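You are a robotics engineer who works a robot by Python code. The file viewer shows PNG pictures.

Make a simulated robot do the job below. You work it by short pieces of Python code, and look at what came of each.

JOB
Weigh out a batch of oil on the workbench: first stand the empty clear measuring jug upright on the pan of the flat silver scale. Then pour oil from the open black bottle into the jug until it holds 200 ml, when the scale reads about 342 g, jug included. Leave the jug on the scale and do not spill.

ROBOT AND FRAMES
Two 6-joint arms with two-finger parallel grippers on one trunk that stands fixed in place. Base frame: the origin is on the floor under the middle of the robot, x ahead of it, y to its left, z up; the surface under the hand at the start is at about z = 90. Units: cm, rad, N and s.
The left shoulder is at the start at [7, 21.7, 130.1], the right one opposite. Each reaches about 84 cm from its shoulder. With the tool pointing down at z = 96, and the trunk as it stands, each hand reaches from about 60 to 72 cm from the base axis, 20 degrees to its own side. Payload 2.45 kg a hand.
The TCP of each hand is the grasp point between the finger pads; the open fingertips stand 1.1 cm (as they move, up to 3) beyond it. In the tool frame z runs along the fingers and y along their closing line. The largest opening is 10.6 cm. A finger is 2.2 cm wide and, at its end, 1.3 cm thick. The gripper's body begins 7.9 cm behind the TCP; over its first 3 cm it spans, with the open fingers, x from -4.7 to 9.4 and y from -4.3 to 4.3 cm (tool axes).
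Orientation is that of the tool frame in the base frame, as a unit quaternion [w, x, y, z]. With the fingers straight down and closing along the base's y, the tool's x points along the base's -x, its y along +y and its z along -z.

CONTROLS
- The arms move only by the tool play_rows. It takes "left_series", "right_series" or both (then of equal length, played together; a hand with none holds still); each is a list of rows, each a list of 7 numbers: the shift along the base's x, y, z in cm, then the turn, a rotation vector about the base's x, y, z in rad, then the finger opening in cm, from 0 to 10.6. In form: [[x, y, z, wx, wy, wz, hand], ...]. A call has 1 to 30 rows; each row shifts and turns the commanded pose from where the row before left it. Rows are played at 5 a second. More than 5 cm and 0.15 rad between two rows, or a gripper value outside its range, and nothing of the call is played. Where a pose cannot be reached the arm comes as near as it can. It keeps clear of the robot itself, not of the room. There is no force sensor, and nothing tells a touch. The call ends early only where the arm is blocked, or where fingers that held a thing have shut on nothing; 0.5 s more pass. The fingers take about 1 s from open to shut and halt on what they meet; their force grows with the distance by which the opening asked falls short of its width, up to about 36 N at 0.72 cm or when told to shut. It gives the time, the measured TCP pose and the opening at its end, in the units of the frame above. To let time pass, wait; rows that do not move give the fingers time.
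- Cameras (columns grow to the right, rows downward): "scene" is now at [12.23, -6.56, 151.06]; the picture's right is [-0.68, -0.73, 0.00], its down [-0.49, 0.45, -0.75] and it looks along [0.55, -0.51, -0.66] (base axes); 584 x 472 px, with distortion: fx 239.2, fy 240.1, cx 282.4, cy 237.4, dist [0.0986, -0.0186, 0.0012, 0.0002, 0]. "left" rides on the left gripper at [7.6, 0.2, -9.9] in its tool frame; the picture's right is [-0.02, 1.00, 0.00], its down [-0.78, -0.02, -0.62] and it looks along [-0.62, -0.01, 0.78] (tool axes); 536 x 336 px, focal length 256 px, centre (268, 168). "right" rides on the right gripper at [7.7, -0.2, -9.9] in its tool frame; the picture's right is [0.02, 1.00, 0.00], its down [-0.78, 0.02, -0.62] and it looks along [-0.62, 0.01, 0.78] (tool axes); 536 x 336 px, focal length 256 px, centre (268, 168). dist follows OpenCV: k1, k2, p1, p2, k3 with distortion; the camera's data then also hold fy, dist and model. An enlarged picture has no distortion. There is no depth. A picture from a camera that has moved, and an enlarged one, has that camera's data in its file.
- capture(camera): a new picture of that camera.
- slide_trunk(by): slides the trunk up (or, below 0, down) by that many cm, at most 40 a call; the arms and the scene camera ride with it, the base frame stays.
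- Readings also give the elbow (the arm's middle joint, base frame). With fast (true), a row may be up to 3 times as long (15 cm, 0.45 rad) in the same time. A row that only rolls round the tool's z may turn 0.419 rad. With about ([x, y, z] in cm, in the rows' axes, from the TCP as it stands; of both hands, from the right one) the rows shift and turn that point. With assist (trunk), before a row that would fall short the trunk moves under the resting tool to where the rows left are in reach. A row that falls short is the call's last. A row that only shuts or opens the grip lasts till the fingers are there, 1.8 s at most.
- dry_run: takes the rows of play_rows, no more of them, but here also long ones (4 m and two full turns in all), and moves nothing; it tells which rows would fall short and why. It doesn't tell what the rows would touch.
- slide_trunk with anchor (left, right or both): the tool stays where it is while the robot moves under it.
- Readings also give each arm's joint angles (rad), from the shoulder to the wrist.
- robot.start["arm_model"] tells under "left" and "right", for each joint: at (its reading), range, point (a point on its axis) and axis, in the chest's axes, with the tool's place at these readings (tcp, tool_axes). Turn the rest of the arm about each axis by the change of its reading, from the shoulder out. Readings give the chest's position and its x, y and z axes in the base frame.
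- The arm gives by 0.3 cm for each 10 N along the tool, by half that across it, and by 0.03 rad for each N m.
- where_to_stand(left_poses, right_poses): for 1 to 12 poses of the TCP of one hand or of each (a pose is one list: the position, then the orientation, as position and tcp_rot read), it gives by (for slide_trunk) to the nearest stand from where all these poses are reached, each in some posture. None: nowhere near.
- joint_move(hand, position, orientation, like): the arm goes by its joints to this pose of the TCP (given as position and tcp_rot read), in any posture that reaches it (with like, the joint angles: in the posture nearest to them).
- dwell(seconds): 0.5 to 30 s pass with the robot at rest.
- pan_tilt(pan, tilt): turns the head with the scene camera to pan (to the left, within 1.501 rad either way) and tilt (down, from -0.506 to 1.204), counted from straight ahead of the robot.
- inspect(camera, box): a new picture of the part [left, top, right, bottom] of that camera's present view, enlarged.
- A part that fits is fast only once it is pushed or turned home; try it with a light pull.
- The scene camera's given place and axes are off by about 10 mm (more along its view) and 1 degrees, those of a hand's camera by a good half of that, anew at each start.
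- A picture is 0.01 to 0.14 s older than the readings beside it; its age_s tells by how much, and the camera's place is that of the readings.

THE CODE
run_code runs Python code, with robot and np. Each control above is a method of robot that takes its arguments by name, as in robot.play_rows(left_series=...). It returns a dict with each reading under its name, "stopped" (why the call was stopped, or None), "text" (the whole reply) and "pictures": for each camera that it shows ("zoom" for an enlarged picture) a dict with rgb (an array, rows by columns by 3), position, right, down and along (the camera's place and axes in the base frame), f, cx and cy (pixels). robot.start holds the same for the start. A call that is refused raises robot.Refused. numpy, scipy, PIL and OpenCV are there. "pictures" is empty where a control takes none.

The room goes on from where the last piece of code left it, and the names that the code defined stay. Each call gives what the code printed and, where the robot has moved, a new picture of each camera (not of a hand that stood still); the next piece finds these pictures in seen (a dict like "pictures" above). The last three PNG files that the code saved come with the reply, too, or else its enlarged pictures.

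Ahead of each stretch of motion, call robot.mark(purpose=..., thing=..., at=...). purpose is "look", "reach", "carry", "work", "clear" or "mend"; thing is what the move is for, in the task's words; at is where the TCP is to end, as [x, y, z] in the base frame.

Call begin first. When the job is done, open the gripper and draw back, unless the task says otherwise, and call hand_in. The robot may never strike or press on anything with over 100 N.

Request:
begin()

```text
The code runs in /workdir/runs/start0.
clock: 0.0
left_position: [40.25, 33.65, 129.03]
left_tcp_rot: [0.0, 0.0, 1.0, -0.001]
left_gripper_width: 10.61
left_joint angles: [0.073, 2.555, 0.0, 1.909, 2.543, -1.361, 0.188]
left_elbow: [8.23, 38.24, 155.03]
right_position: [35.7, -38.66, 129.18]
right_tcp_rot: [-0.001, 0.0, 1.0, 0.0]
right_gripper_width: 10.6
right_joint angles: [0.335, 2.117, 0.0, 1.977, 2.194, -1.679, 0.347]
right_elbow: [4.79, -46.99, 145.64]
trunk travel left (down, up): [-77.4, 16.6]
chest position: [0.14, -0.01, 130.1]
chest axes: [[1.0, -0.0002, -0.0018], [0.0002, 1.0, 0.0003], [0.0018, -0.0003, 1.0]]
head pan, tilt: [-0.752, 0.724]
at 0 s; pictures: scene, right, left
```

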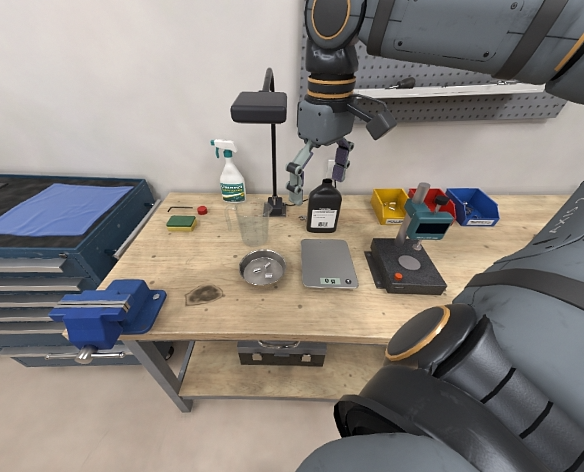

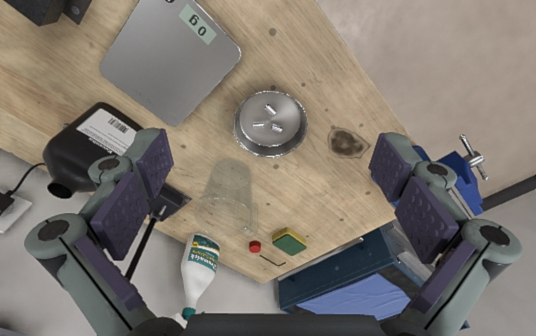

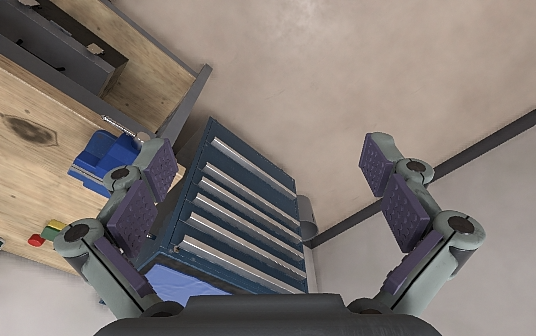

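```python
import pprint
print({k:v for k,v in robot.start.items() if k not in('pictures','text')})
for c,p in robot.start['pictures'].items(): print(c,{k:v for k,v in p.items() if k!='rgb'})
S0=robot.start['pictures']
z1=robot.inspect(camera='scene',box=[200,160,380,305])
z2=robot.inspect(camera='right',box=[20,70,290,260])
z3=robot.inspect(camera='scene',box=[290,170,360,240])
for z in (z1,z2,z3): print({k:v for k,v in z['pictures']['zoom'].items() if k!='rgb'},z['pictures']['zoom']['rgb'].shape)
```

```text
{'stopped': None, 'clock': 0.0, 'left_position': [40.25, 33.65, 129.03], 'left_tcp_rot': [0.0, 0.0, 1.0, -0.001], 'left_gripper_width': 10.61, 'left_joint angles': [0.073, 2.555, 0.0, 1.909, 2.543, -1.361, 0.188], 'left_elbow': [8.23, 38.24, 155.03], 'right_position': [35.7, -38.66, 129.18], 'right_tcp_rot': [-0.001, 0.0, 1.0, 0.0], 'right_gripper_width': 10.6, 'right_joint angles': [0.335, 2.117, 0.0, 1.977, 2.194, -1.679, 0.347], 'right_elbow': [4.79, -46.99, 145.64], 'trunk travel left (down, up)': [-77.4, 16.6], 'chest position': [0.14, -0.01, 130.1], 'chest axes': [[1.0, -0.0002, -0.0018], [0.0002, 1.0, 0.0003], [0.0018, -0.0003, 1.0]], 'head pan, tilt': [-0.752, 0.724], 'arm_model': {'left': {'at': [0.07365, 2.55481, 0.0, 1.90904, 2.54329, -1.36171, 0.18815], 'range': [[-1.15192, 2.96706], [-0.40143, 2.56563], [0.0, 0.0], [0.03491, 2.51327], [-2.86234, 2.86234], [-2.00713, 0.95993], [-3.00197, 3.00197]], 'point': [[6.77, 14.81, 0.05], [6.77, 21.71, 0.05], [6.21, 26.66, 7.46], [7.85, 38.2, 24.98], [18.57, 37.85, 25.26], [39.65, 33.82, 20.78], [39.67, 33.81, 15.28]], 'axis': [[0.0, -1.0, 0.0003], [0.9972, 0.0, 0.0753], [0.0, 0.0, 0.0], [0.0417, 0.8326, -0.5523], [-0.9615, 0.1838, 0.2044], [-0.1875, -0.9823, 0.0012], [-0.003, 0.0018, 1.0]], 'slides': [False, False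, False, False, False, False, False], 'tcp': [39.72, 33.78, -0.92], 'tool_axes': [[-1.0, 0.0005, -0.003], [0.0005, 1.0, -0.0018], [0.003, -0.0018, -1.0]]}, 'right': {'at': [0.33598, 2.11708, 0.0, 1.97746, 2.19458, -1.67901, 0.34697], 'range': [[-1.15192, 2.96706], [-0.40143, 2.56563], [0.0, 0.0], [0.03491, 2.51327], [-2.86234, 2.86234], [-2.00713, 0.95993], [-3.00197, 3.00197]], 'point': [[6.77, -14.72, 0.06], [6.77, -21.62, 0.06], [5.23, -29.25, 4.44], [4.44, -47.05, 15.64], [14.72, -45.88, 18.5], [35.21, -38.47, 20.92], [35.22, -38.47, 15.42]], 'axis': [[0.0, -1.0, 0.0003], [-0.9435, -0.0001, -0.3313], [0.0, 0.0, 0.0], [-0.2831, 0.5197, 0.8061], [0.9347, 0.338, 0.1104], [0.3399, -0.9404, 0.0012], [0.0026, -0.0003, -1.0]], 'slides': [False, False, False, False, False, False, False], 'tcp': [35.26, -38.48, -0.78], 'tool_axes': [[-1.0, 0.0002, -0.0026], [0.0002, 1.0, -0.0003], [0.0026, -0.0003, -1.0]]}}}
scene {'position': array([ 12.23,  -6.56, 151.06]), 'right': array([-0.6831, -0.7303,  0.001 ]), 'down': array([-0.4851,  0.4527, -0.7482]), 'along': array([ 0.546 , -0.5115, -0.6635]), 'f': 239.2, 'cx': 282.4, 'cy': 237.4, 'fy': 240.1, 'dist': array([ 0.0986, -0.0186,  0.0012,  0.0002,  0.    ]), 'model': 'radial', 'age_s': 0.085}
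right {'position': array([ 28.11, -38.66, 139.04]), 'right': array([-2.290e-02,  9.998e-01,  8.000e-04]), 'down': array([0.7835, 0.0176, 0.6212]), 'along': array([ 0.6209,  0.0149, -0.7837]), 'f': 255.7, 'cx': 268.0, 'cy': 168.0, 'age_s': 0.079}
left {'position': array([ 32.52,  33.78, 138.94]), 'right': array([ 0.0216,  0.9998, -0.001 ]), 'down': array([ 0.7828, -0.0164,  0.6221]), 'along': array([ 0.6219, -0.0142, -0.7829]), 'f': 255.7, 'cx': 268.0, 'cy': 168.0, 'age_s': 0.089}
{'position': array([ 12.23,  -6.56, 151.06]), 'right': array([-0.6831, -0.7303,  0.001 ]), 'down': array([-0.4851,  0.4527, -0.7482]), 'along': array([ 0.546 , -0.5115, -0.6635]), 'f': 786.6, 'cx': 268.0, 'cy': 253.3, 'age_s': 0.085} (475, 584, 3)
{'position': array([ 28.11, -38.66, 139.04]), 'right': array([-2.290e-02,  9.998e-01,  8.000e-04]), 'down': array([0.7835, 0.0176, 0.6212]), 'along': array([ 0.6209,  0.0149, -0.7837]), 'f': 452.1, 'cx': 467.8, 'cy': 173.3, 'age_s': 0.079} (336, 536, 3)
{'position': array([ 12.23,  -6.56, 151.06]), 'right': array([-0.6831, -0.7303,  0.001 ]), 'down': array([-0.4851,  0.4527, -0.7482]), 'along': array([ 0.546 , -0.5115, -0.6635]), 'f': 1640.0, 'cx': 2.5, 'cy': 457.2, 'age_s': 0.085} (475, 584, 3)
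at 0 s; pictures: 002_zoom.png, 003_zoom.png, 004_zoom.png
```

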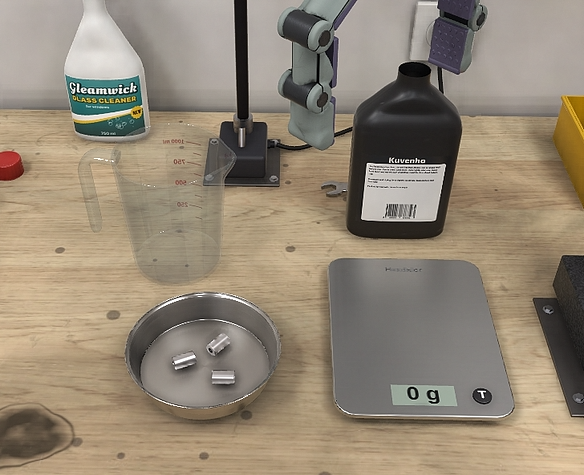

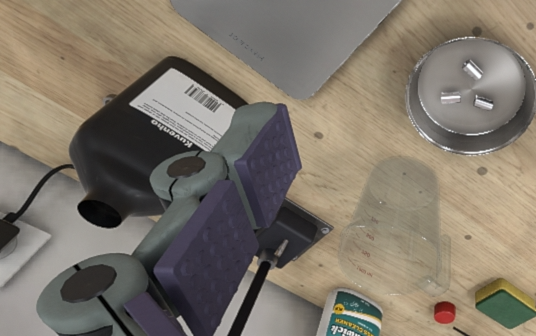

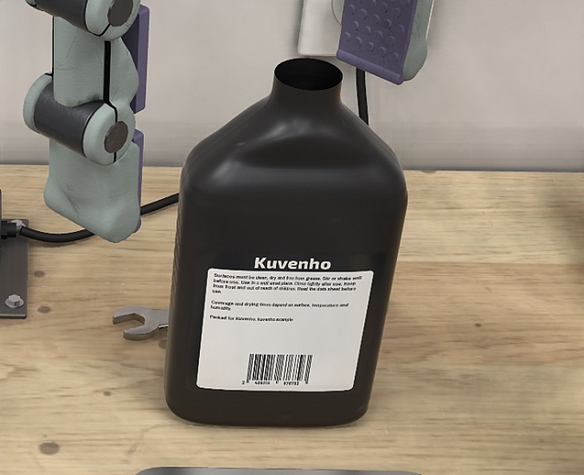

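```python
import cv2
from PIL import Image
from scipy.spatial.transform import Rotation as Rot
def ray(p,u,v):
    if 'dist' in p:
        K=np.array([[p['f'],0,p['cx']],[0,p['fy'],p['cy']],[0,0,1]])
        x,y=cv2.undistortPoints(np.array([[[u,v]]],float),K,np.array(p['dist']))[0,0]
    else:
        x=(u-p['cx'])/p['f']; y=(v-p['cy'])/p.get('fy',p['f'])
    d=np.array(p['along'])+x*np.array(p['right'])+y*np.array(p['down'])
    return np.array(p['position'],float),d/np.linalg.norm(d)
def onz(p,u,v,z):
    o,d=ray(p,u,v); return o+d*(z-o[2])/d[2]
def tri(*obs):
    A=np.zeros((3,3));b=np.zeros(3)
    rs=[ray(*o) for o in obs]
    for o,d in rs:
        M=np.eye(3)-np.outer(d,d);A+=M;b+=M@o
    X=np.linalg.solve(A,b)
    return X,[np.linalg.norm(np.cross(X-o,d)) for o,d in rs]
def proj(p,X):
    X=np.atleast_2d(X)-p['position']
    x=X@p['right']/(X@p['along']);y=X@p['down']/(X@p['along'])
    if 'dist' in p:
        k1,k2,p1,p2,k3=p['dist'];r2=x*x+y*y;s=1+k1*r2+k2*r2*r2
        x,y=x*s+2*p1*x*y+p2*(r2+2*x*x),y*s+p1*(r2+2*y*y)+2*p2*x*y
    return np.c_[p['cx']+p['f']*x,p['cy']+p.get('fy',p['f'])*y]
np.set_printoptions(precision=2,suppress=True,linewidth=150)
Z1,Z2,Z3=[z['pictures']['zoom'] for z in (z1,z2,z3)]
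Z4=robot.inspect(camera='scene',box=[215,190,285,255])['pictures']['zoom']
Z5=robot.inspect(camera='right',box=[160,150,300,250])['pictures']['zoom']
Z6=robot.inspect(camera='right',box=[80,0,290,135])['pictures']['zoom']
```

```text
at 0 s; pictures: 005_zoom.png, 006_zoom.png, 007_zoom.png
```

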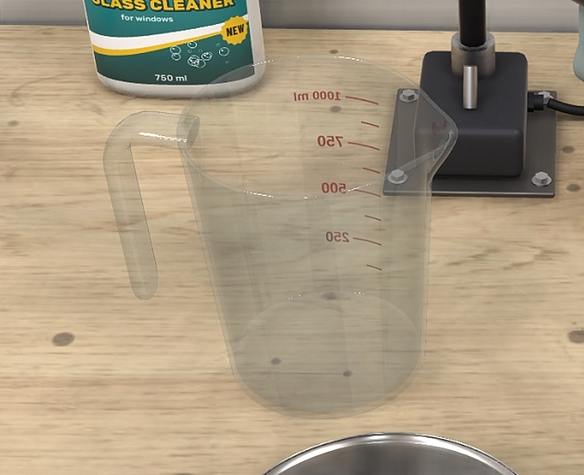

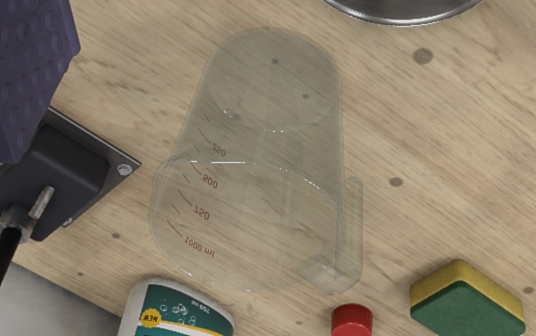

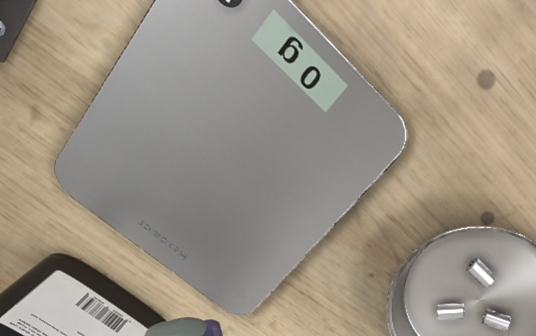

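```python
print('knot',tri((Z4,63,339),(Z5,396,182)))
print('knot',tri((Z4,347,373),(Z5,275,61)))
print('knot',tri((Z4,276,361),(Z5,305,96)))
print('bolt',tri((Z4,397,177),(Z5,124,170)))
print('mouth',tri((Z3,308,73),(Z2,100,213)))
print('disp0',tri((Z1,412,394),(Z6,310,77)))
print('dispTL',tri((Z1,391,384),(Z6,328,111)))
print('dispBL',tri((Z1,392,405),(Z6,347,85)))
print('dispTR',tri((Z1,455,385),(Z6,252,38)))
print('dispBR',tri((Z1,458,406),(Z6,274,10)))
print('barcode',tri((Z3,279,371),(Z2,204,98)))
for z in (90,):
  for nm,p,pts in [('jug base scene',Z4,[(229,360),(425,355),(327,418),(326,293)]),('jug base right',Z5,[(207,80),(340,80),(274,27),(274,131)]),
    ('bottle base',Z3,[(172,418),(362,420),(270,426)])]:
    print(nm,[onz(p,*q,z) for q in pts])
for nm,p,pts in [('scale',Z1,[(328,258),(476,260),(518,417),(335,416)]),('scale',Z6,[(45,175),(247,323),(415,130)])]:
    print(nm,[onz(p,*q,92) for q in pts])
for z in (103,104,105,106,107):
    a=[onz(Z4,*q,z) for q in [(184,130),(305,55),(310,197),(456,135)]]
    b=[onz(Z5,*q,z) for q in [(150,210),(343,240),(240,162),(250,292)]]
    print(z,a,b)
```

```text
knot (array([ 82.31, -37.35,  87.51]), [np.float64(0.009239439944098263), np.float64(0.009239439944120494)])
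knot (array([ 69.31, -46.9 ,  87.58]), [np.float64(0.14576118311623726), np.float64(0.14576118311625264)])
knot (array([ 72.83, -44.77,  87.48]), [np.float64(0.0974594216163431), np.float64(0.09745942161632305)])
bolt (array([ 81.93, -60.76,  86.97]), [np.float64(0.022970474369444847), np.float64(0.02297047436944183)])
mouth (array([ 58.36, -72.32, 108.34]), [np.float64(0.3373142430615), np.float64(0.33731424306147884)])
disp0 (array([ 37.36, -49.55,  90.48]), [np.float64(0.28513972684862815), np.float64(0.2851397268486486)])
dispTL (array([ 39.26, -48.46,  91.22]), [np.float64(0.221534688125758), np.float64(0.22153468812576382)])
dispBL (array([ 37.78, -47.06,  90.57]), [np.float64(0.2855886554696558), np.float64(0.2855886554696564)])
dispTR (array([ 34.95, -52.83,  91.31]), [np.float64(0.2171875368494997), np.float64(0.21718753684949965)])
dispBR (array([ 33.38, -51.24,  90.98]), [np.float64(0.18664375228755128), np.float64(0.18664375228756339)])
barcode (array([ 55.1 , -68.89,  92.01]), [np.float64(0.28501200916246466), np.float64(0.2850120091624518)])
jug base scene [array([ 72.28, -41.54,  90.  ]), array([ 65.65, -49.22,  90.  ]), array([ 65.4 , -42.57,  90.  ]), array([ 73.13, -48.58,  90.  ])]
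jug base right [array([ 69.12, -51.68,  90.  ]), array([ 68.9 , -41.82,  90.  ]), array([ 64.13, -46.39,  90.  ]), array([ 74.18, -47.05,  90.  ])]
bottle base [array([ 58.3 , -63.11,  90.  ]), array([ 50.71, -70.98,  90.  ]), array([ 53.98, -66.69,  90.  ])]
scale [array([ 55.65, -56.48,  92.  ]), array([ 44.09, -68.37,  92.  ]), array([ 28.67, -53.4 ,  92.  ]), array([ 40.2 , -41.21,  92.  ])]
scale [array([ 43.63, -69.37,  92.  ]), array([ 55.58, -57.19,  92.  ]), array([ 39.96, -42.49,  92.  ])]
103 [array([ 74.38, -42.21, 103.  ]), array([ 75.72, -50.51, 103.  ]), array([ 66.04, -43.33, 103.  ]), array([ 65.21, -51.44, 103.  ])] [array([ 68.84, -52.95, 103.  ]), array([ 71.43, -41.02, 103.  ]), array([ 64.51, -46.99, 103.  ]), array([ 76.98, -47.43, 103.  ])]
104 [array([ 73.09, -41.47, 104.  ]), array([ 74.4, -49.6, 104. ]), array([ 64.92, -42.57, 104.  ]), array([ 64.1 , -50.51, 104.  ])] [array([ 67.71, -52.56, 104.  ]), array([ 70.23, -40.95, 104.  ]), array([ 63.5 , -46.76, 104.  ]), array([ 75.63, -47.18, 104.  ])]
105 [array([ 71.8 , -40.73, 105.  ]), array([ 73.08, -48.68, 105.  ]), array([ 63.8, -41.8, 105. ]), array([ 63.  , -49.57, 105.  ])] [array([ 66.58, -52.16, 105.  ]), array([ 69.03, -40.89, 105.  ]), array([ 62.49, -46.53, 105.  ]), array([ 74.27, -46.94, 105.  ])]
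106 [array([ 70.5 , -39.99, 106.  ]), array([ 71.76, -47.77, 106.  ]), array([ 62.68, -41.04, 106.  ]), array([ 61.9 , -48.64, 106.  ])] [array([ 65.45, -51.76, 106.  ]), array([ 67.82, -40.82, 106.  ]), array([ 61.48, -46.3 , 106.  ]), array([ 72.92, -46.7 , 106.  ])]
107 [array([ 69.21, -39.24, 107.  ]), array([ 70.44, -46.86, 107.  ]), array([ 61.56, -40.27, 107.  ]), array([ 60.8, -47.7, 107. ])] [array([ 64.32, -51.37, 107.  ]), array([ 66.62, -40.76, 107.  ]), array([ 60.47, -46.07, 107.  ]), array([ 71.56, -46.45, 107.  ])]
at 0 s; pictures: none, as the robot has not moved
```

```python
from scipy.optimize import least_squares
AM=robot.start['arm_model']['right']
AT=np.array(AM['at']);RG=np.array(AM['range']);PT=np.array(AM['point']);AX=np.array(AM['axis'])
JI=[0,1,3,4,5,6]
CH0=np.array(robot.start['chest position']);CA=np.array(robot.start['chest axes']).T
def fk(q,dz=0):
    R=np.eye(3);t=np.zeros(3);pts=[]
    for i in range(7):
        pts.append(R@PT[i]+t)
        if i==2: continue
        Ri=Rot.from_rotvec(AX[i]/np.linalg.norm(AX[i])*(q[i]-AT[i])).as_matrix()
        t=t+R@(PT[i]-Ri@PT[i]);R=R@Ri
    c=CH0+[0,0,dz]
    p=CA@(R@np.array(AM['tcp'])+t)+c
    Rt=CA@R@np.array(AM['tool_axes']).T
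    return p,Rt,np.array(pts)@CA.T+c
def q2R(q): return Rot.from_quat([q[1],q[2],q[3],q[0]]).as_matrix()
def R2q(R):
    x,y,z,w=Rot.from_matrix(R).as_quat();return [w,x,y,z]
def ik(p,R,q0,dz=0):
    def f(x):
        q=np.zeros(7);q[JI]=x;pp,RR,_=fk(q,dz)
        return np.r_[pp-p,30*Rot.from_matrix(RR@R.T).as_rotvec()]
    s=least_squares(f,np.clip(np.array(q0)[JI],RG[JI,0]+1e-4,RG[JI,1]-1e-4),bounds=(RG[JI,0],RG[JI,1]),max_nfev=60)
    q=np.zeros(7);q[JI]=s.x
    return q,np.linalg.norm(s.fun)
def ikall(p,R,dz=0,n=24):
    rng=np.random.default_rng(0);out=[]
    for k in range(n):
        q,e=ik(p,R,rng.uniform(RG[:,0],RG[:,1]),dz)
        if e<0.05 and not any(np.abs(q-o).max()<0.05 for o in out): out.append(q)
    return out
def toolR(yaw,pitch,roll=0):
    # degrees; pitch down; roll 0 = camera (tool x) on top
    y,p=np.radians([yaw,pitch])
    z=np.array([np.cos(y)*np.cos(p),np.sin(y)*np.cos(p),-np.sin(p)])
    x=np.array([np.cos(y)*np.sin(p),np.sin(y)*np.sin(p),np.cos(p)])
    return np.c_[x,np.cross(z,x),z]@Rot.from_rotvec([0,0,np.radians(roll)]).as_matrix()
q0=np.array(robot.start['right_joint angles'])
print(fk(q0))
TH=np.radians(-44.7);U=np.array([np.cos(TH),np.sin(TH),0]);V=np.array([-np.sin(TH),np.cos(TH),0]);O=np.array([7,-21.7,0])
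def B(u,v,z): return O+u*U+v*V+np.array([0,0,z])
def uv(p): p=np.array(p);return np.stack([(p-O)@U,(p-O)@V,p[...,2]],-1)
print('handle end',tri((Z4,145,298),(Z5,353,180)),'junction',tri((Z4,190,130),(Z5,320,268)),'spout',tri((Z4,456,135),(Z5,165,165)))
for nm,p,R,dzs in [('handle',np.array([74,-39,100.]),toolR(-41,20),(0,-15)),('place',B(45,7,102),toolR(4,20),(10,0,-15)),('place2',B(51,9.5,102),toolR(-41,20),(0,-15)),('bottle',B(68,2,99),toolR(-100,10),(-15,-20)),('pour',B(61,8,112),toolR(-100,0,90),(0,-15))]:
    for dz in dzs:
        for q in ikall(p,R,dz): print(nm,dz,q,'elbow',uv(fk(q,dz)[2][3]),'wrist',uv(fk(q,dz)[2][5]))
Z7=robot.inspect(camera='scene',box=[200,50,410,220])['pictures']['zoom']
Z8=robot.inspect(camera='scene',box=[340,170,510,305])['pictures']['zoom']
```

```text
(array([ 35.4 , -38.52, 129.22]), array([[-1.,  0.,  0.],
       [ 0.,  1., -0.],
       [-0., -0., -1.]]), array([[  6.91, -14.73, 130.14],
       [  6.91, -21.63, 130.14],
       [  5.38, -29.26, 134.52],
       [  4.61, -47.07, 145.72],
       [ 14.9 , -45.9 , 148.55],
       [ 35.4 , -38.51, 150.92],
       [ 35.4 , -38.51, 145.42]]))
handle end (array([ 78.97, -40.91,  90.49]), [np.float64(0.029919213499175007), np.float64(0.02991921349916512)]) junction (array([ 74.52, -42.6 , 102.78]), [np.float64(0.03428135527859118), np.float64(0.0342813552786239)]) spout (array([ 65.21, -51.53, 102.83]), [np.float64(0.12281029532613805), np.float64(0.12281029532615131)])
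handle 0 [0.61 0.08 0.   1.05 2.24 0.79 1.06] elbow [ 15.37  11.85 107.47] wrist [ 39.44  33.51 107.42]
handle 0 [ 0.61  0.08  0.    1.05 -0.9  -0.79 -2.08] elbow [ 15.38  11.86 107.47] wrist [ 39.44  33.51 107.42]
handle -15 [ 0.72  0.1   0.    1.33 -0.67 -1.07 -2.45] elbow [17.49 13.26 94.93] wrist [ 39.44  33.51 107.42]
place2 0 [-0.37  1.04  0.    2.02 -0.3  -1.09 -1.62] elbow [ 15.98 -20.15 114.96] wrist [ 30.65   8.18 109.42]
place2 0 [-0.92  2.1   0.    2.02  0.01 -1.24 -0.59] elbow [ 27.73  -8.53 137.  ] wrist [ 30.65   8.18 109.42]
bottle -15 [ 0.96  0.46  0.    0.66 -1.12 -1.41 -1.71] elbow [ 25.96   7.09 102.32] wrist [ 55.83  19.57 102.77]
bottle -20 [ 0.99  0.48  0.    0.77 -1.1  -1.44 -1.83] elbow [26.41  6.88 98.14] wrist [ 55.83  19.57 102.77]
pour 0 [ 0.74  0.31  0.    0.93 -1.34 -1.56 -0.12] elbow [ 21.42   8.34 111.14] wrist [ 48.65  25.84 112.  ]
pour -15 [ 0.88  0.36  0.    1.15 -1.32 -1.58 -0.48] elbow [23.83  9.08 99.69] wrist [ 48.65  25.84 112.  ]
at 0 s; pictures: 008_zoom.png, 009_zoom.png
```

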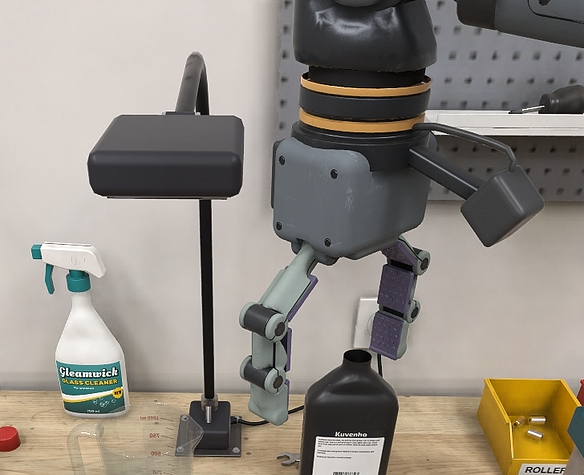

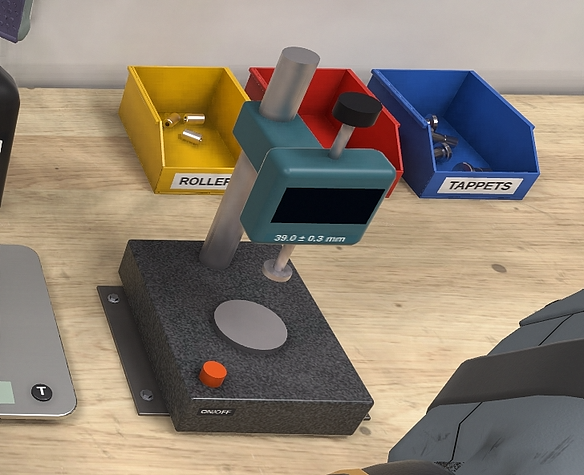

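```python
def zoom(cam,box): return robot.inspect(camera=cam,box=[int(b) for b in box])['pictures']['zoom']
def ortho(ps,z=90,ur=(20,95),vr=(-25,75),s=10):
    uu,vv=np.meshgrid(ur[1]-np.arange(int((ur[1]-ur[0])*s))/s,vr[1]-np.arange(int((vr[1]-vr[0])*s))/s,indexing='ij')
    X=O+uu.reshape(-1,1)*U+vv.reshape(-1,1)*V+[0,0,z]
    out=np.zeros(uu.shape+(3,),np.uint8)
    for p in ps:
        m=proj(p,X).reshape(uu.shape+(2,)).astype(np.float32)
        h,w=p['rgb'].shape[:2]
        ok=(m[...,0]>1)&(m[...,0]<w-2)&(m[...,1]>1)&(m[...,1]<h-2)&(((X-p['position'])@p['along']).reshape(uu.shape)>0)
        im=cv2.remap(p['rgb'],m[...,0],m[...,1],cv2.INTER_LINEAR)
        out[ok]=im[ok]
    return out
MS=[zoom('scene',[x,y,x+150,y+121]) for x in (80,210,330) for y in (170,250)]
MR=[zoom('right',[x,y,x+200,y+125]) for x in (0,130,260) for y in (0,100,190)]
ML=[zoom('left',[0,y,130,y+81]) for y in (50,120,190)]
oS,oR,oL=ortho(MS),ortho(MR),ortho(ML)
for n,o in zip('SRL',(oS,oR,oL)): Image.fromarray(o).save(f'o{n}.png')
```

```text
at 0 s; pictures: oS.png, oR.png, oL.png
```

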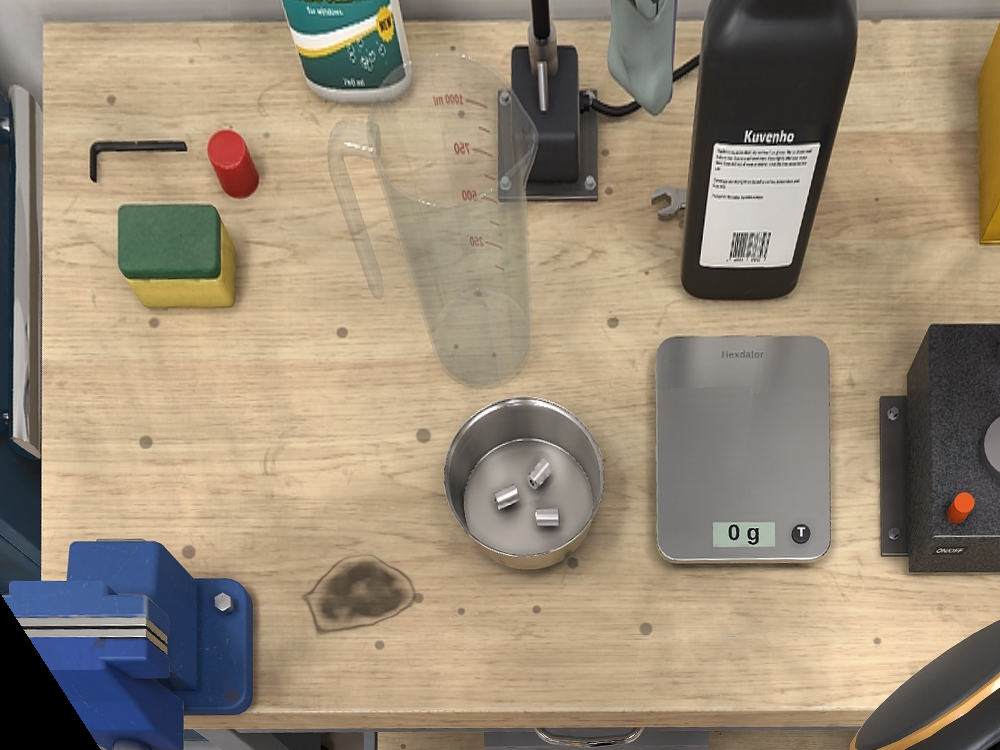

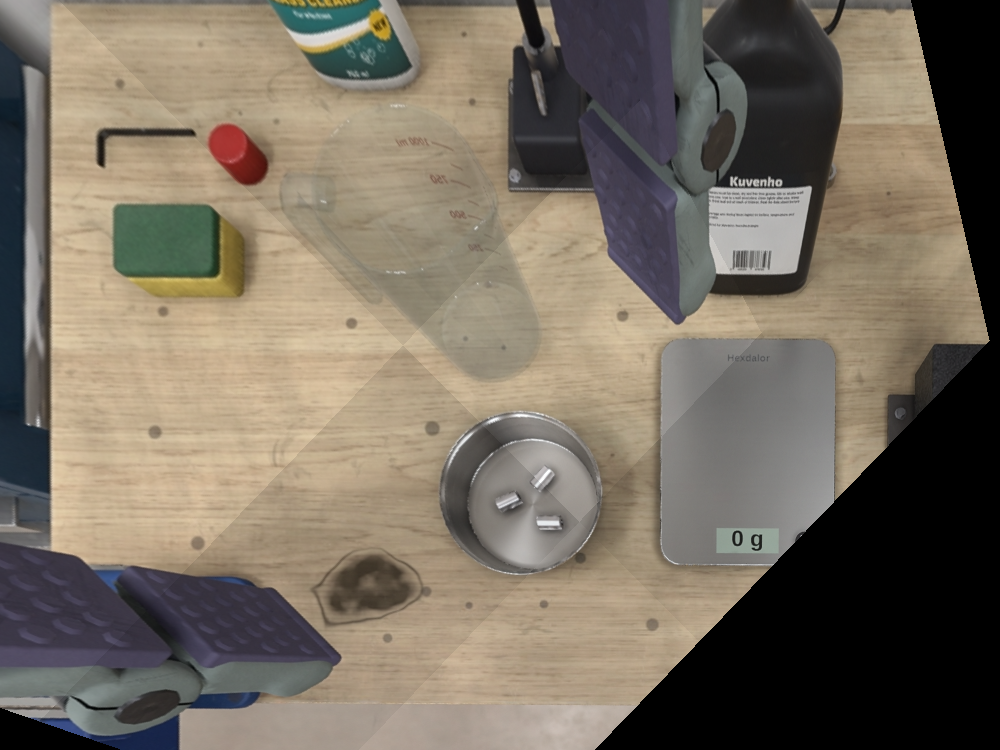

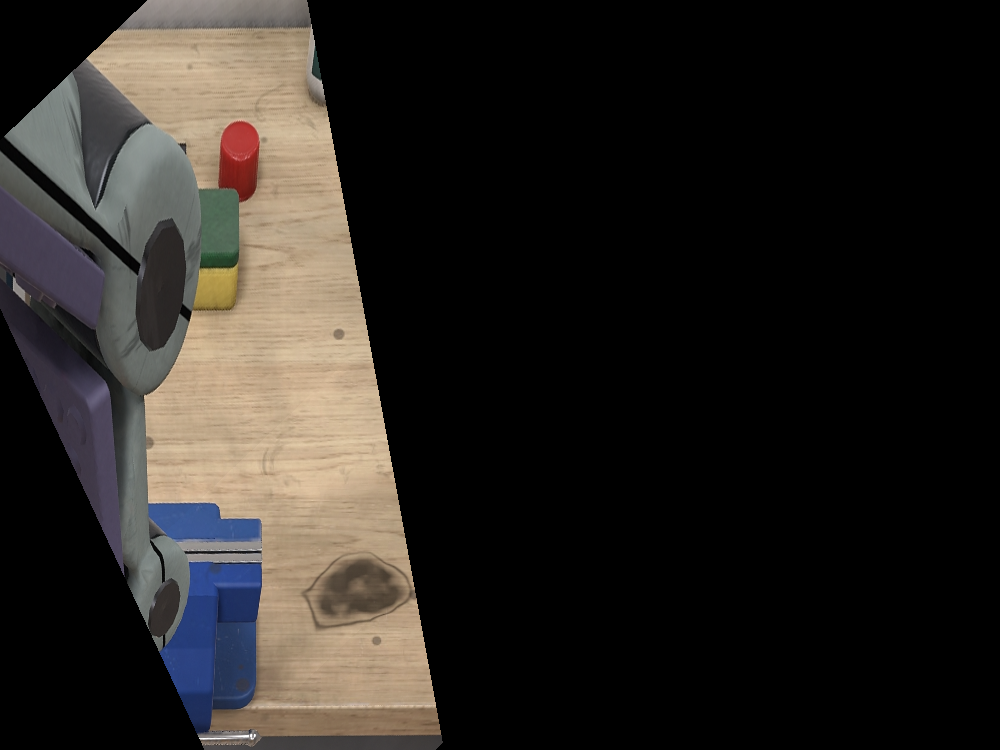

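```python
def o2w(c,r,z=90,s=10): return B(95-r/s,75-c/s,z)
def hp(o):
    g=cv2.cvtColor(o,cv2.COLOR_RGB2GRAY).astype(np.float32);return cv2.GaussianBlur(g,(0,0),1.2)
def match(a,b,c,r,w=11,sr=22):
    t=a[r-w:r+w+1,c-w:c+w+1];im=b[r-w-sr:r+w+sr+1,c-w-sr:c+w+sr+1]
    m=cv2.matchTemplate(im,t,cv2.TM_CCOEFF_NORMED);_,mx,_,(x,y)=cv2.minMaxLoc(m)
    if not(0<x<2*sr and 0<y<2*sr): return None
    dx=.5*(m[y,x-1]-m[y,x+1])/(m[y,x-1]-2*mx+m[y,x+1]);dy=.5*(m[y-1,x]-m[y+1,x])/(m[y-1,x]-2*mx+m[y+1,x])
    return c+x+dx-sr,r+y+dy-sr,mx
kn=[(111,100),(154,323),(342,332),(146,442),(423,436),(189,552),(613,322),(646,629),(536,609),(379,645),(461,611),(418,598),(494,355),(457,346),(192,64),(360,590),(266,138),(281,463)]
gS,gR,gL=hp(oS),hp(oR),hp(oL)
obs=[]
for i,(c,r) in enumerate(kn):
    w=40 if i==15 else (20 if i==17 else 11)
    obs.append((i,'scene',S0['scene'],o2w(c,r)))
    for nm,g in (('right',gR),('left',gL)):
        m=match(gS,g,c,r,w)
        if m and m[2]>0.8: obs.append((i,nm,S0[nm],o2w(m[0],m[1])));print(i,nm,np.array(m)-[c,r,0])
def corr(p,x):
    Rc=np.c_[p['right'],p['down'],p['along']];q=dict(p)
    R2=Rc@Rot.from_rotvec(x[3:6]).as_matrix()
    q['position']=p['position']+Rc@x[:3];q['right'],q['down'],q['along']=R2.T
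    return q
def nrm(p,X):
    d=X-p['position'];return np.array([d@p['right'],d@p['down']])/(d@p['along'])
CI={'scene':0,'right':6,'left':12}
sig=np.r_[.5,.5,.9,[.01]*3,.3,.3,.5,[.006]*3,.3,.3,.5,[.006]*3]
def BA(obs):
    n=len(kn)
    def f(x):
        P=np.c_[x[19:].reshape(-1,2),np.full(n,x[18])]
        return np.r_[np.concatenate([(nrm(corr(p,x[CI[c]:CI[c]+6]),P[i])-nrm(p,X))/0.001 for i,c,p,X in obs]),x[:18]/sig,(x[18]-90)/0.6]
    x0=np.r_[np.zeros(18),90,np.array([o2w(*k)[:2] for k in kn]).ravel()]
    s=least_squares(f,x0)
    sd=np.sqrt(np.diag(np.linalg.inv(s.jac.T@s.jac)))
    print('z',s.x[18],sd[18],'rms',np.sqrt(np.mean(s.fun**2)),'pt sd',sd[19+24:19+26])
    for c in CI: print(c,s.x[CI[c]:CI[c]+3],np.degrees(s.x[CI[c]+3:CI[c]+6]))
    return {c:s.x[CI[c]:CI[c]+6] for c in CI},s.x[18],s
CAL,ZT,sBA=BA(obs)
cs=lambda p:corr(p,CAL['scene']);cr=lambda p:corr(p,CAL['right'])
def T(nm,a,pa,b,pb):
    X,e=tri((cs(a),*pa),(cr(b),*pb));print(nm,X,uv(X),round(e[0],2));return X
T('mouth',Z3,(308,73),Z2,(100,213));T('dispTL',Z1,(391,384),Z6,(328,111));T('dispBR',Z1,(458,406),Z6,(274,10));T('barcode',Z3,(279,371),Z2,(204,98))
T('hend',Z4,(145,298),Z5,(353,180));T('junction',Z4,(190,130),Z5,(320,268));T('spout',Z4,(456,135),Z5,(165,165));T('1000',Z4,(327,96),Z5,(194,243));T('250',Z4,(338,237),Z5,(219,150))
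```

```text
0 right [  8.58 -16.15   0.98]
1 right [  9.12 -11.48   0.97]
2 right [ 9.35 -9.33  0.99]
2 left [-3.33  1.46  0.99]
3 right [  9.1  -10.06   1.  ]
4 right [ 8.93 -7.31  1.  ]
5 right [ 8.98 -9.13  0.93]
6 right [ 9.71 -6.72  0.99]
7 right [ 6.47 -4.31  0.99]
8 right [ 7.26 -5.34  0.99]
9 right [ 7.92 -6.98  1.  ]
9 left [-3.01 -4.3   0.99]
10 right [ 7.71 -6.13  0.98]
11 right [ 8.1  -6.53  0.99]
11 left [17.    4.95  0.84]
12 right [ 9.61 -7.48  0.92]
13 right [ 9.24 -7.87  0.97]
14 right [  9.03 -16.41   0.97]
14 left [-1.61  6.02  0.97]
15 right [ 8.07 -6.88  1.  ]
15 left [-2.31 -3.46  0.99]
16 right [  9.75 -13.78   0.99]
17 left [-1.25 -0.36  0.98]
z 90.17746504093547 0.3795327979850904 rms 2.4973977032111954 pt sd [0.48 0.44]
scene [ 0.05 -0.77 -2.16] [ 0.09 -0.1   1.06]
right [ 0.07  0.63 -0.98] [-0.61  0.62  0.8 ]
left [-0.07 -0.88  1.9 ] [-1.91 -0.31 -0.28]
mouth [ 55.1  -68.34 112.44] [ 67.     0.68 112.44] 0.19
dispTL [ 39.2  -47.68  92.63] [41.16  4.19 92.63] 0.11
dispBR [ 33.35 -50.51  92.06] [38.99 -1.95 92.06] 0.2
barcode [ 53.8  -66.87  95.01] [65.04  0.82 95.01] 0.04
hend [ 78.19 -40.19  93.17] [63.61 36.94 93.17] 0.05
junction [ 73.72 -42.03 105.19] [ 61.72  32.48 105.19] 0.0
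spout [ 64.05 -50.56 105.4 ] [ 60.85  19.62 105.4 ] 0.08
1000 [ 74.27 -50.64 102.78] [ 68.17  26.74 102.78] 0.08
250 [ 74.03 -50.17  94.06] [67.67 26.91 94.06] 0.0
at 0 s; pictures: none, as the robot has not moved
```

```python
obs=[o for o in obs if not(o[0]==11 and o[1]=='left')]
CAL,ZT,sBA=BA(obs)
T('mouth',Z3,(308,73),Z2,(100,213));T('dispTL',Z1,(391,384),Z6,(328,111));T('dispBR',Z1,(458,406),Z6,(274,10));T('barcode',Z3,(279,371),Z2,(204,98))
T('hend',Z4,(145,298),Z5,(353,180));T('junction',Z4,(190,130),Z5,(320,268));T('spout',Z4,(456,135),Z5,(165,165));T('1000',Z4,(327,96),Z5,(194,243));T('250',Z4,(338,237),Z5,(219,150))
def onu(p,a,b,u):
    o,d=ray(p,a,b);return o+d*(u-(o-O)@U)/(d@U)
print('pole base',uv(onz(cs(Z7),210,410,94)))
for u in (55,60,65,70): print(u,[uv(onu(cs(Z7),*q,u)) for q in [(88,155),(243,155),(92,195),(240,195)]])
print('pole',[uv(onu(cs(Z7),*q,81)) for q in [(210,400),(205,200),(200,70)]])
def draw(p,curves,name,sc=2):
    im=cv2.resize(p['rgb'],None,fx=sc,fy=sc,interpolation=cv2.INTER_CUBIC)
    for C in curves:
        for a,b in proj(p,C): cv2.circle(im,(int(round((a+.5)*sc-.5)),int(round((b+.5)*sc-.5))),1,(255,0,0),-1)
    Image.fromarray(im).save(name)
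def circ(c,r,n=60): a=np.linspace(0,2*np.pi,n);return np.array(c)+r*np.c_[np.cos(a),np.sin(a),0*a]
draw(Z4,[],'a.png');draw(Z5,[],'b.png')
Z9=zoom('right',[30,95,170,205]);draw(Z9,[],'c.png')
```

```text
z 90.06890246751878 0.3820923482375134 rms 0.30200976762606396 pt sd [0.47 0.43]
scene [0.12 0.26 0.76] [0.42 0.34 0.31]
right [-0.02  0.24  0.34] [0.11 0.21 0.03]
left [ 0.05 -0.16 -0.53] [-0.2  -0.4   0.16]
mouth [ 55.23 -68.53 111.33] [ 67.22   0.64 111.33] 0.06
dispTL [ 39.01 -48.13  92.44] [41.34  3.73 92.44] 0.06
dispBR [ 33.34 -50.94  91.94] [39.28 -2.25 91.94] 0.11
barcode [ 53.52 -66.98  94.55] [64.92  0.54 94.55] 0.06
hend [ 76.33 -40.57  93.  ] [62.55 35.36 93.  ] 0.09
junction [ 72.18 -42.2  104.6 ] [ 60.75  31.27 104.6 ] 0.08
spout [ 63.12 -50.57 104.81] [ 60.2   18.95 104.81] 0.02
1000 [ 72.78 -50.56 102.35] [ 67.06  25.76 102.35] 0.01
250 [ 72.51 -50.24  93.92] [66.64 25.79 93.92] 0.06
pole base [82.2  19.28 94.  ]
55 [array([ 55.  ,  27.37, 135.82]), array([ 55.  ,  14.56, 135.89]), array([ 55.  ,  27.46, 132.71]), array([ 55.  ,  14.78, 132.79])]
60 [array([ 60.  ,  28.43, 134.64]), array([ 60.  ,  14.58, 134.71]), array([ 60.  ,  28.53, 131.27]), array([ 60.  ,  14.82, 131.36])]
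65 [array([ 65.  ,  29.49, 133.45]), array([ 65.  ,  14.6 , 133.54]), array([ 65.  ,  29.59, 129.84]), array([ 65.  ,  14.86, 129.93])]
70 [array([ 70.  ,  30.55, 132.27]), array([ 70.  ,  14.62, 132.36]), array([ 70.  ,  30.66, 128.4 ]), array([ 70.  ,  14.89, 128.5 ])]
pole [array([81.  , 19.18, 96.51]), array([ 81.  ,  19.24, 124.76]), array([ 81.  ,  19.46, 138.16])]
at 0 s; pictures: a.png, b.png, c.png
```

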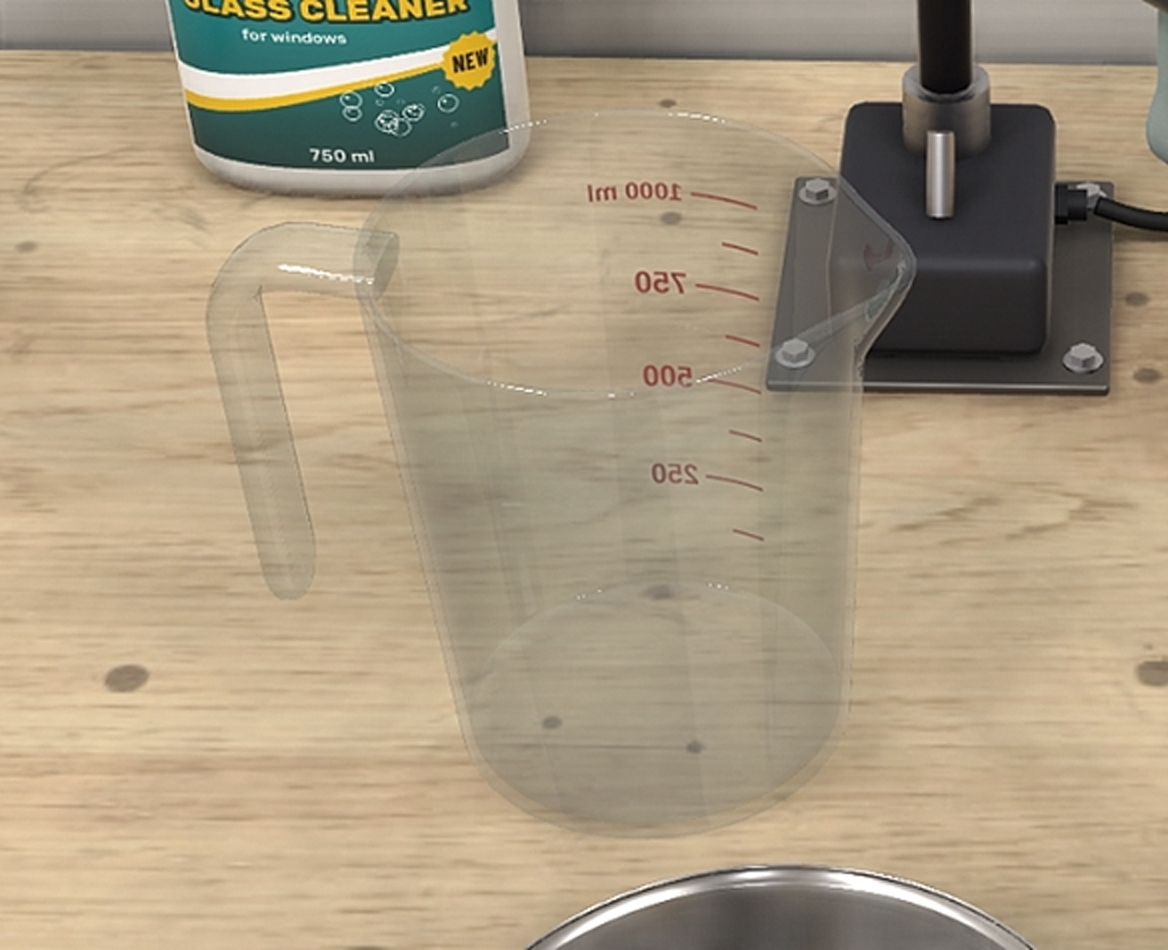

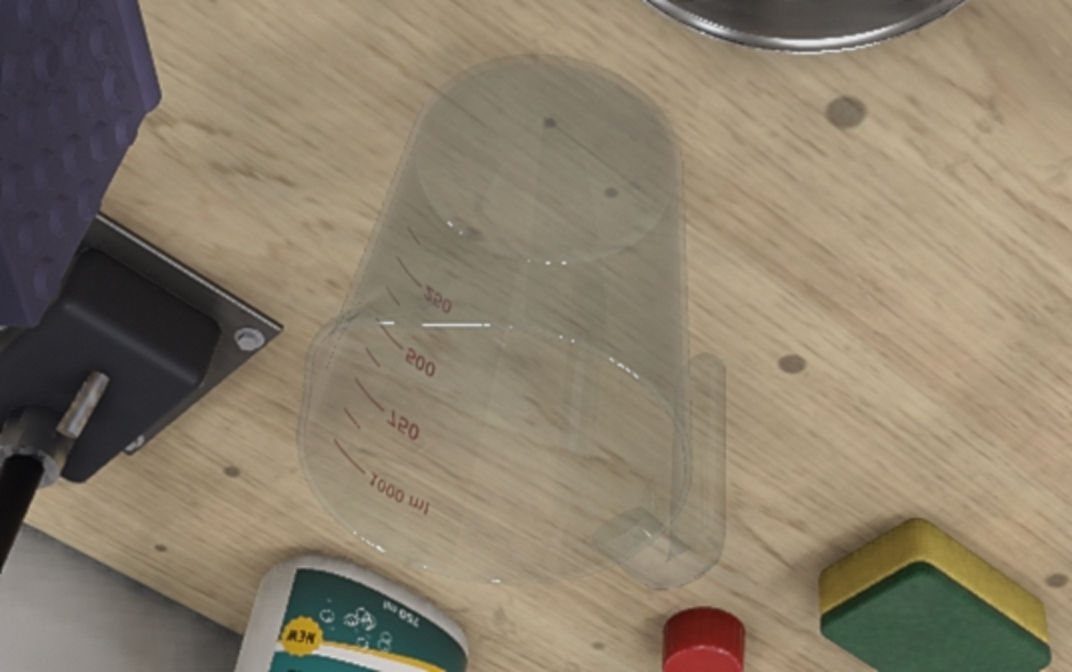

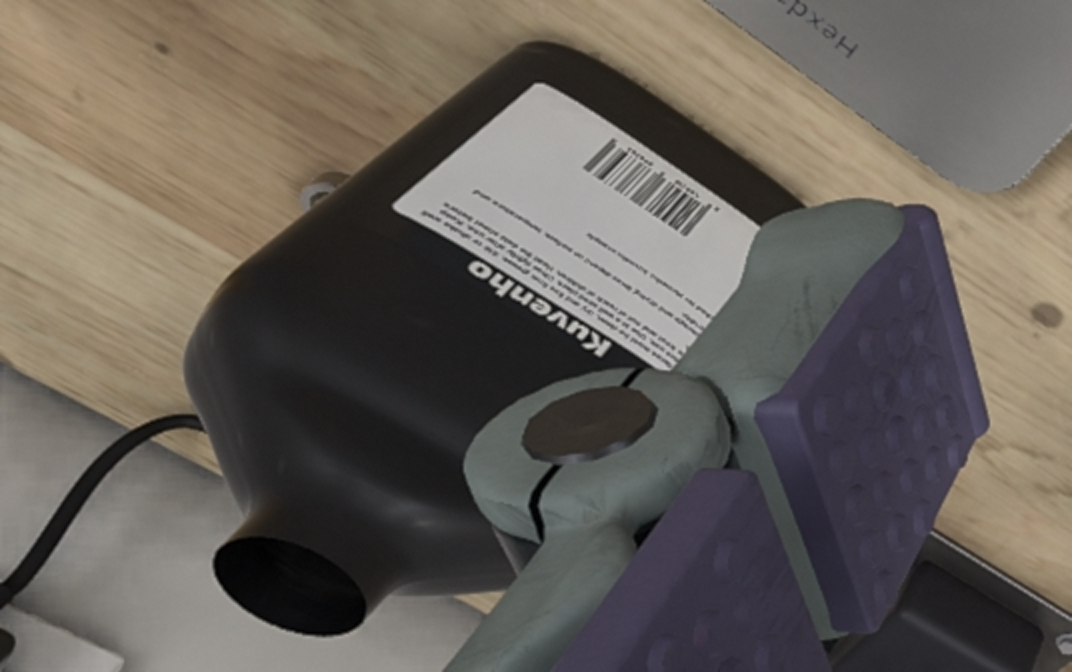

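```python
def fitc(sets,z=None,x0=(68,-46,5.5,105)):
    def f(x):
        zz=x[3] if z is None else z
        return [np.linalg.norm(onz(p,a/2-.25,b/2-.25,zz)[:2]-x[:2])-x[2] for p,pts in sets for a,b in pts]
    s=least_squares(f,x0);return s.x,np.std(s.fun)
rim=fitc([(cs(Z4),[(356,265),(380,200),(520,127),(620,112),(700,117),(790,152),(400,345),(520,390),(610,396),(720,373)]),(cr(Z5),[(298,430),(365,540),(495,582),(600,570),(690,460),(625,368),(565,338),(455,324)])])
base=fitc([(cs(Z4),[(465,735),(520,805),(650,838),(780,808),(848,725)]),(cr(Z5),[(420,125),(470,72),(540,54),(620,74),(680,145)])],z=90.3)
print(rim,uv([*rim[0][:2],0]),base,uv([*base[0][:2],0]))
for u in (61,62): print('handle',[uv(onu(cs(Z4),a/2,b/2,u)) for a,b in [(207,320),(263,310),(262,570),(315,560),(290,600),(300,245)]])
T('hcorner',Z4,(120,137),Z5,(343,274))
mo=fitc([(cs(Z3),[(548,146),(616,114),(686,150),(616,182)]),(cr(Z9),[(214,565),(260,535),(340,570),(366,610),(320,636),(245,610)])],x0=(55,-68,1.7,111))
print('mouth',mo,uv([*mo[0][:2],0]))
T('labTR',Z3,(369,273),Z9,(196,104));T('labBR',Z3,(352,391),Z9,(269,40));T('K',Z3,(258,263),Z9,(300,170))
print('bottle front',[uv(onz(cs(Z3),*q,90.1)) for q in [(190,424),(270,426),(345,426)]])
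print('sides',[uv(onu(cs(Z3),*q,67.3)) for q in [(165,385),(180,190),(408,200),(372,385)]],[uv(onu(cr(Z9),a/2,b/2,67.3)) for a,b in [(230,275),(500,58)]])
print('scale',[uv(onz(cs(Z1),*q,92.2)) for q in [(328,258),(476,260),(518,415),(335,414)]])
def rr(c,a,b,z,n=4,yaw=0):
    t=np.linspace(0,2*np.pi,120);x=np.sign(np.cos(t))*np.abs(np.cos(t))**(2/n)*b;y=np.sign(np.sin(t))*np.abs(np.sin(t))**(2/n)*a
    return np.array([B(c[0]+i,c[1]+j,z) for i,j in zip(x,y)])
cv=[rr((67.5,.55),5.6,2.9,z) for z in (90.5,98,105)]
draw(cs(Z3),cv,'a.png');draw(cr(Z9),cv,'b.png')
```

```text
(array([ 69.15, -46.49,   5.85, 104.39]), np.float64(0.06405779953791235)) [61.61 26.1   0.  ] (array([ 68.87, -46.38,   4.86, 105.  ]), np.float64(0.09557783373722796)) [61.34 25.98  0.  ]
handle [array([ 61.  ,  35.6 , 102.59]), array([ 61.  ,  34.24, 102.9 ]), array([61.  , 35.43, 95.03]), array([61.  , 34.06, 95.37]), array([61.  , 34.87, 94.07]), array([ 61.  ,  33.11, 104.73])]
handle [array([ 62.  ,  35.92, 101.88]), array([ 62.  ,  34.53, 102.19]), array([62.  , 35.74, 94.21]), array([62.  , 34.35, 94.56]), array([62.  , 35.17, 93.24]), array([ 62.  ,  33.39, 104.05])]
hcorner [ 76.21 -40.9  102.41] [ 62.7   35.03 102.41] 0.3
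mouth (array([ 55.48, -68.84,   1.69, 111.14]), np.float64(0.0535975117758388)) [67.62  0.59  0.  ]
labTR [ 51.11 -70.59 100.51] [ 65.75  -3.72 100.51] 0.03
labBR [ 50.81 -70.39  92.81] [65.38 -3.79 92.81] 0.04
K [ 54.6  -65.46 101.81] [ 64.61   2.37 101.81] 0.06
bottle front [array([65.54,  5.  , 90.1 ]), array([65.46,  0.45, 90.1 ]), array([65.55, -3.84, 90.1 ])]
sides [array([67.3 ,  6.43, 91.52]), array([ 67.3 ,   6.51, 104.54]), array([ 67.3 ,  -5.43, 104.09]), array([67.3 , -5.39, 91.72])] [array([ 67.3 ,  -5.27, 104.01]), array([67.3 , -5.28, 90.68])]
scale [array([59.37,  8.91, 92.2 ]), array([59.38, -7.56, 92.2 ]), array([38.14, -7.58, 92.2 ]), array([37.91,  9.07, 92.2 ])]
at 0 s; pictures: a.png, b.png
```

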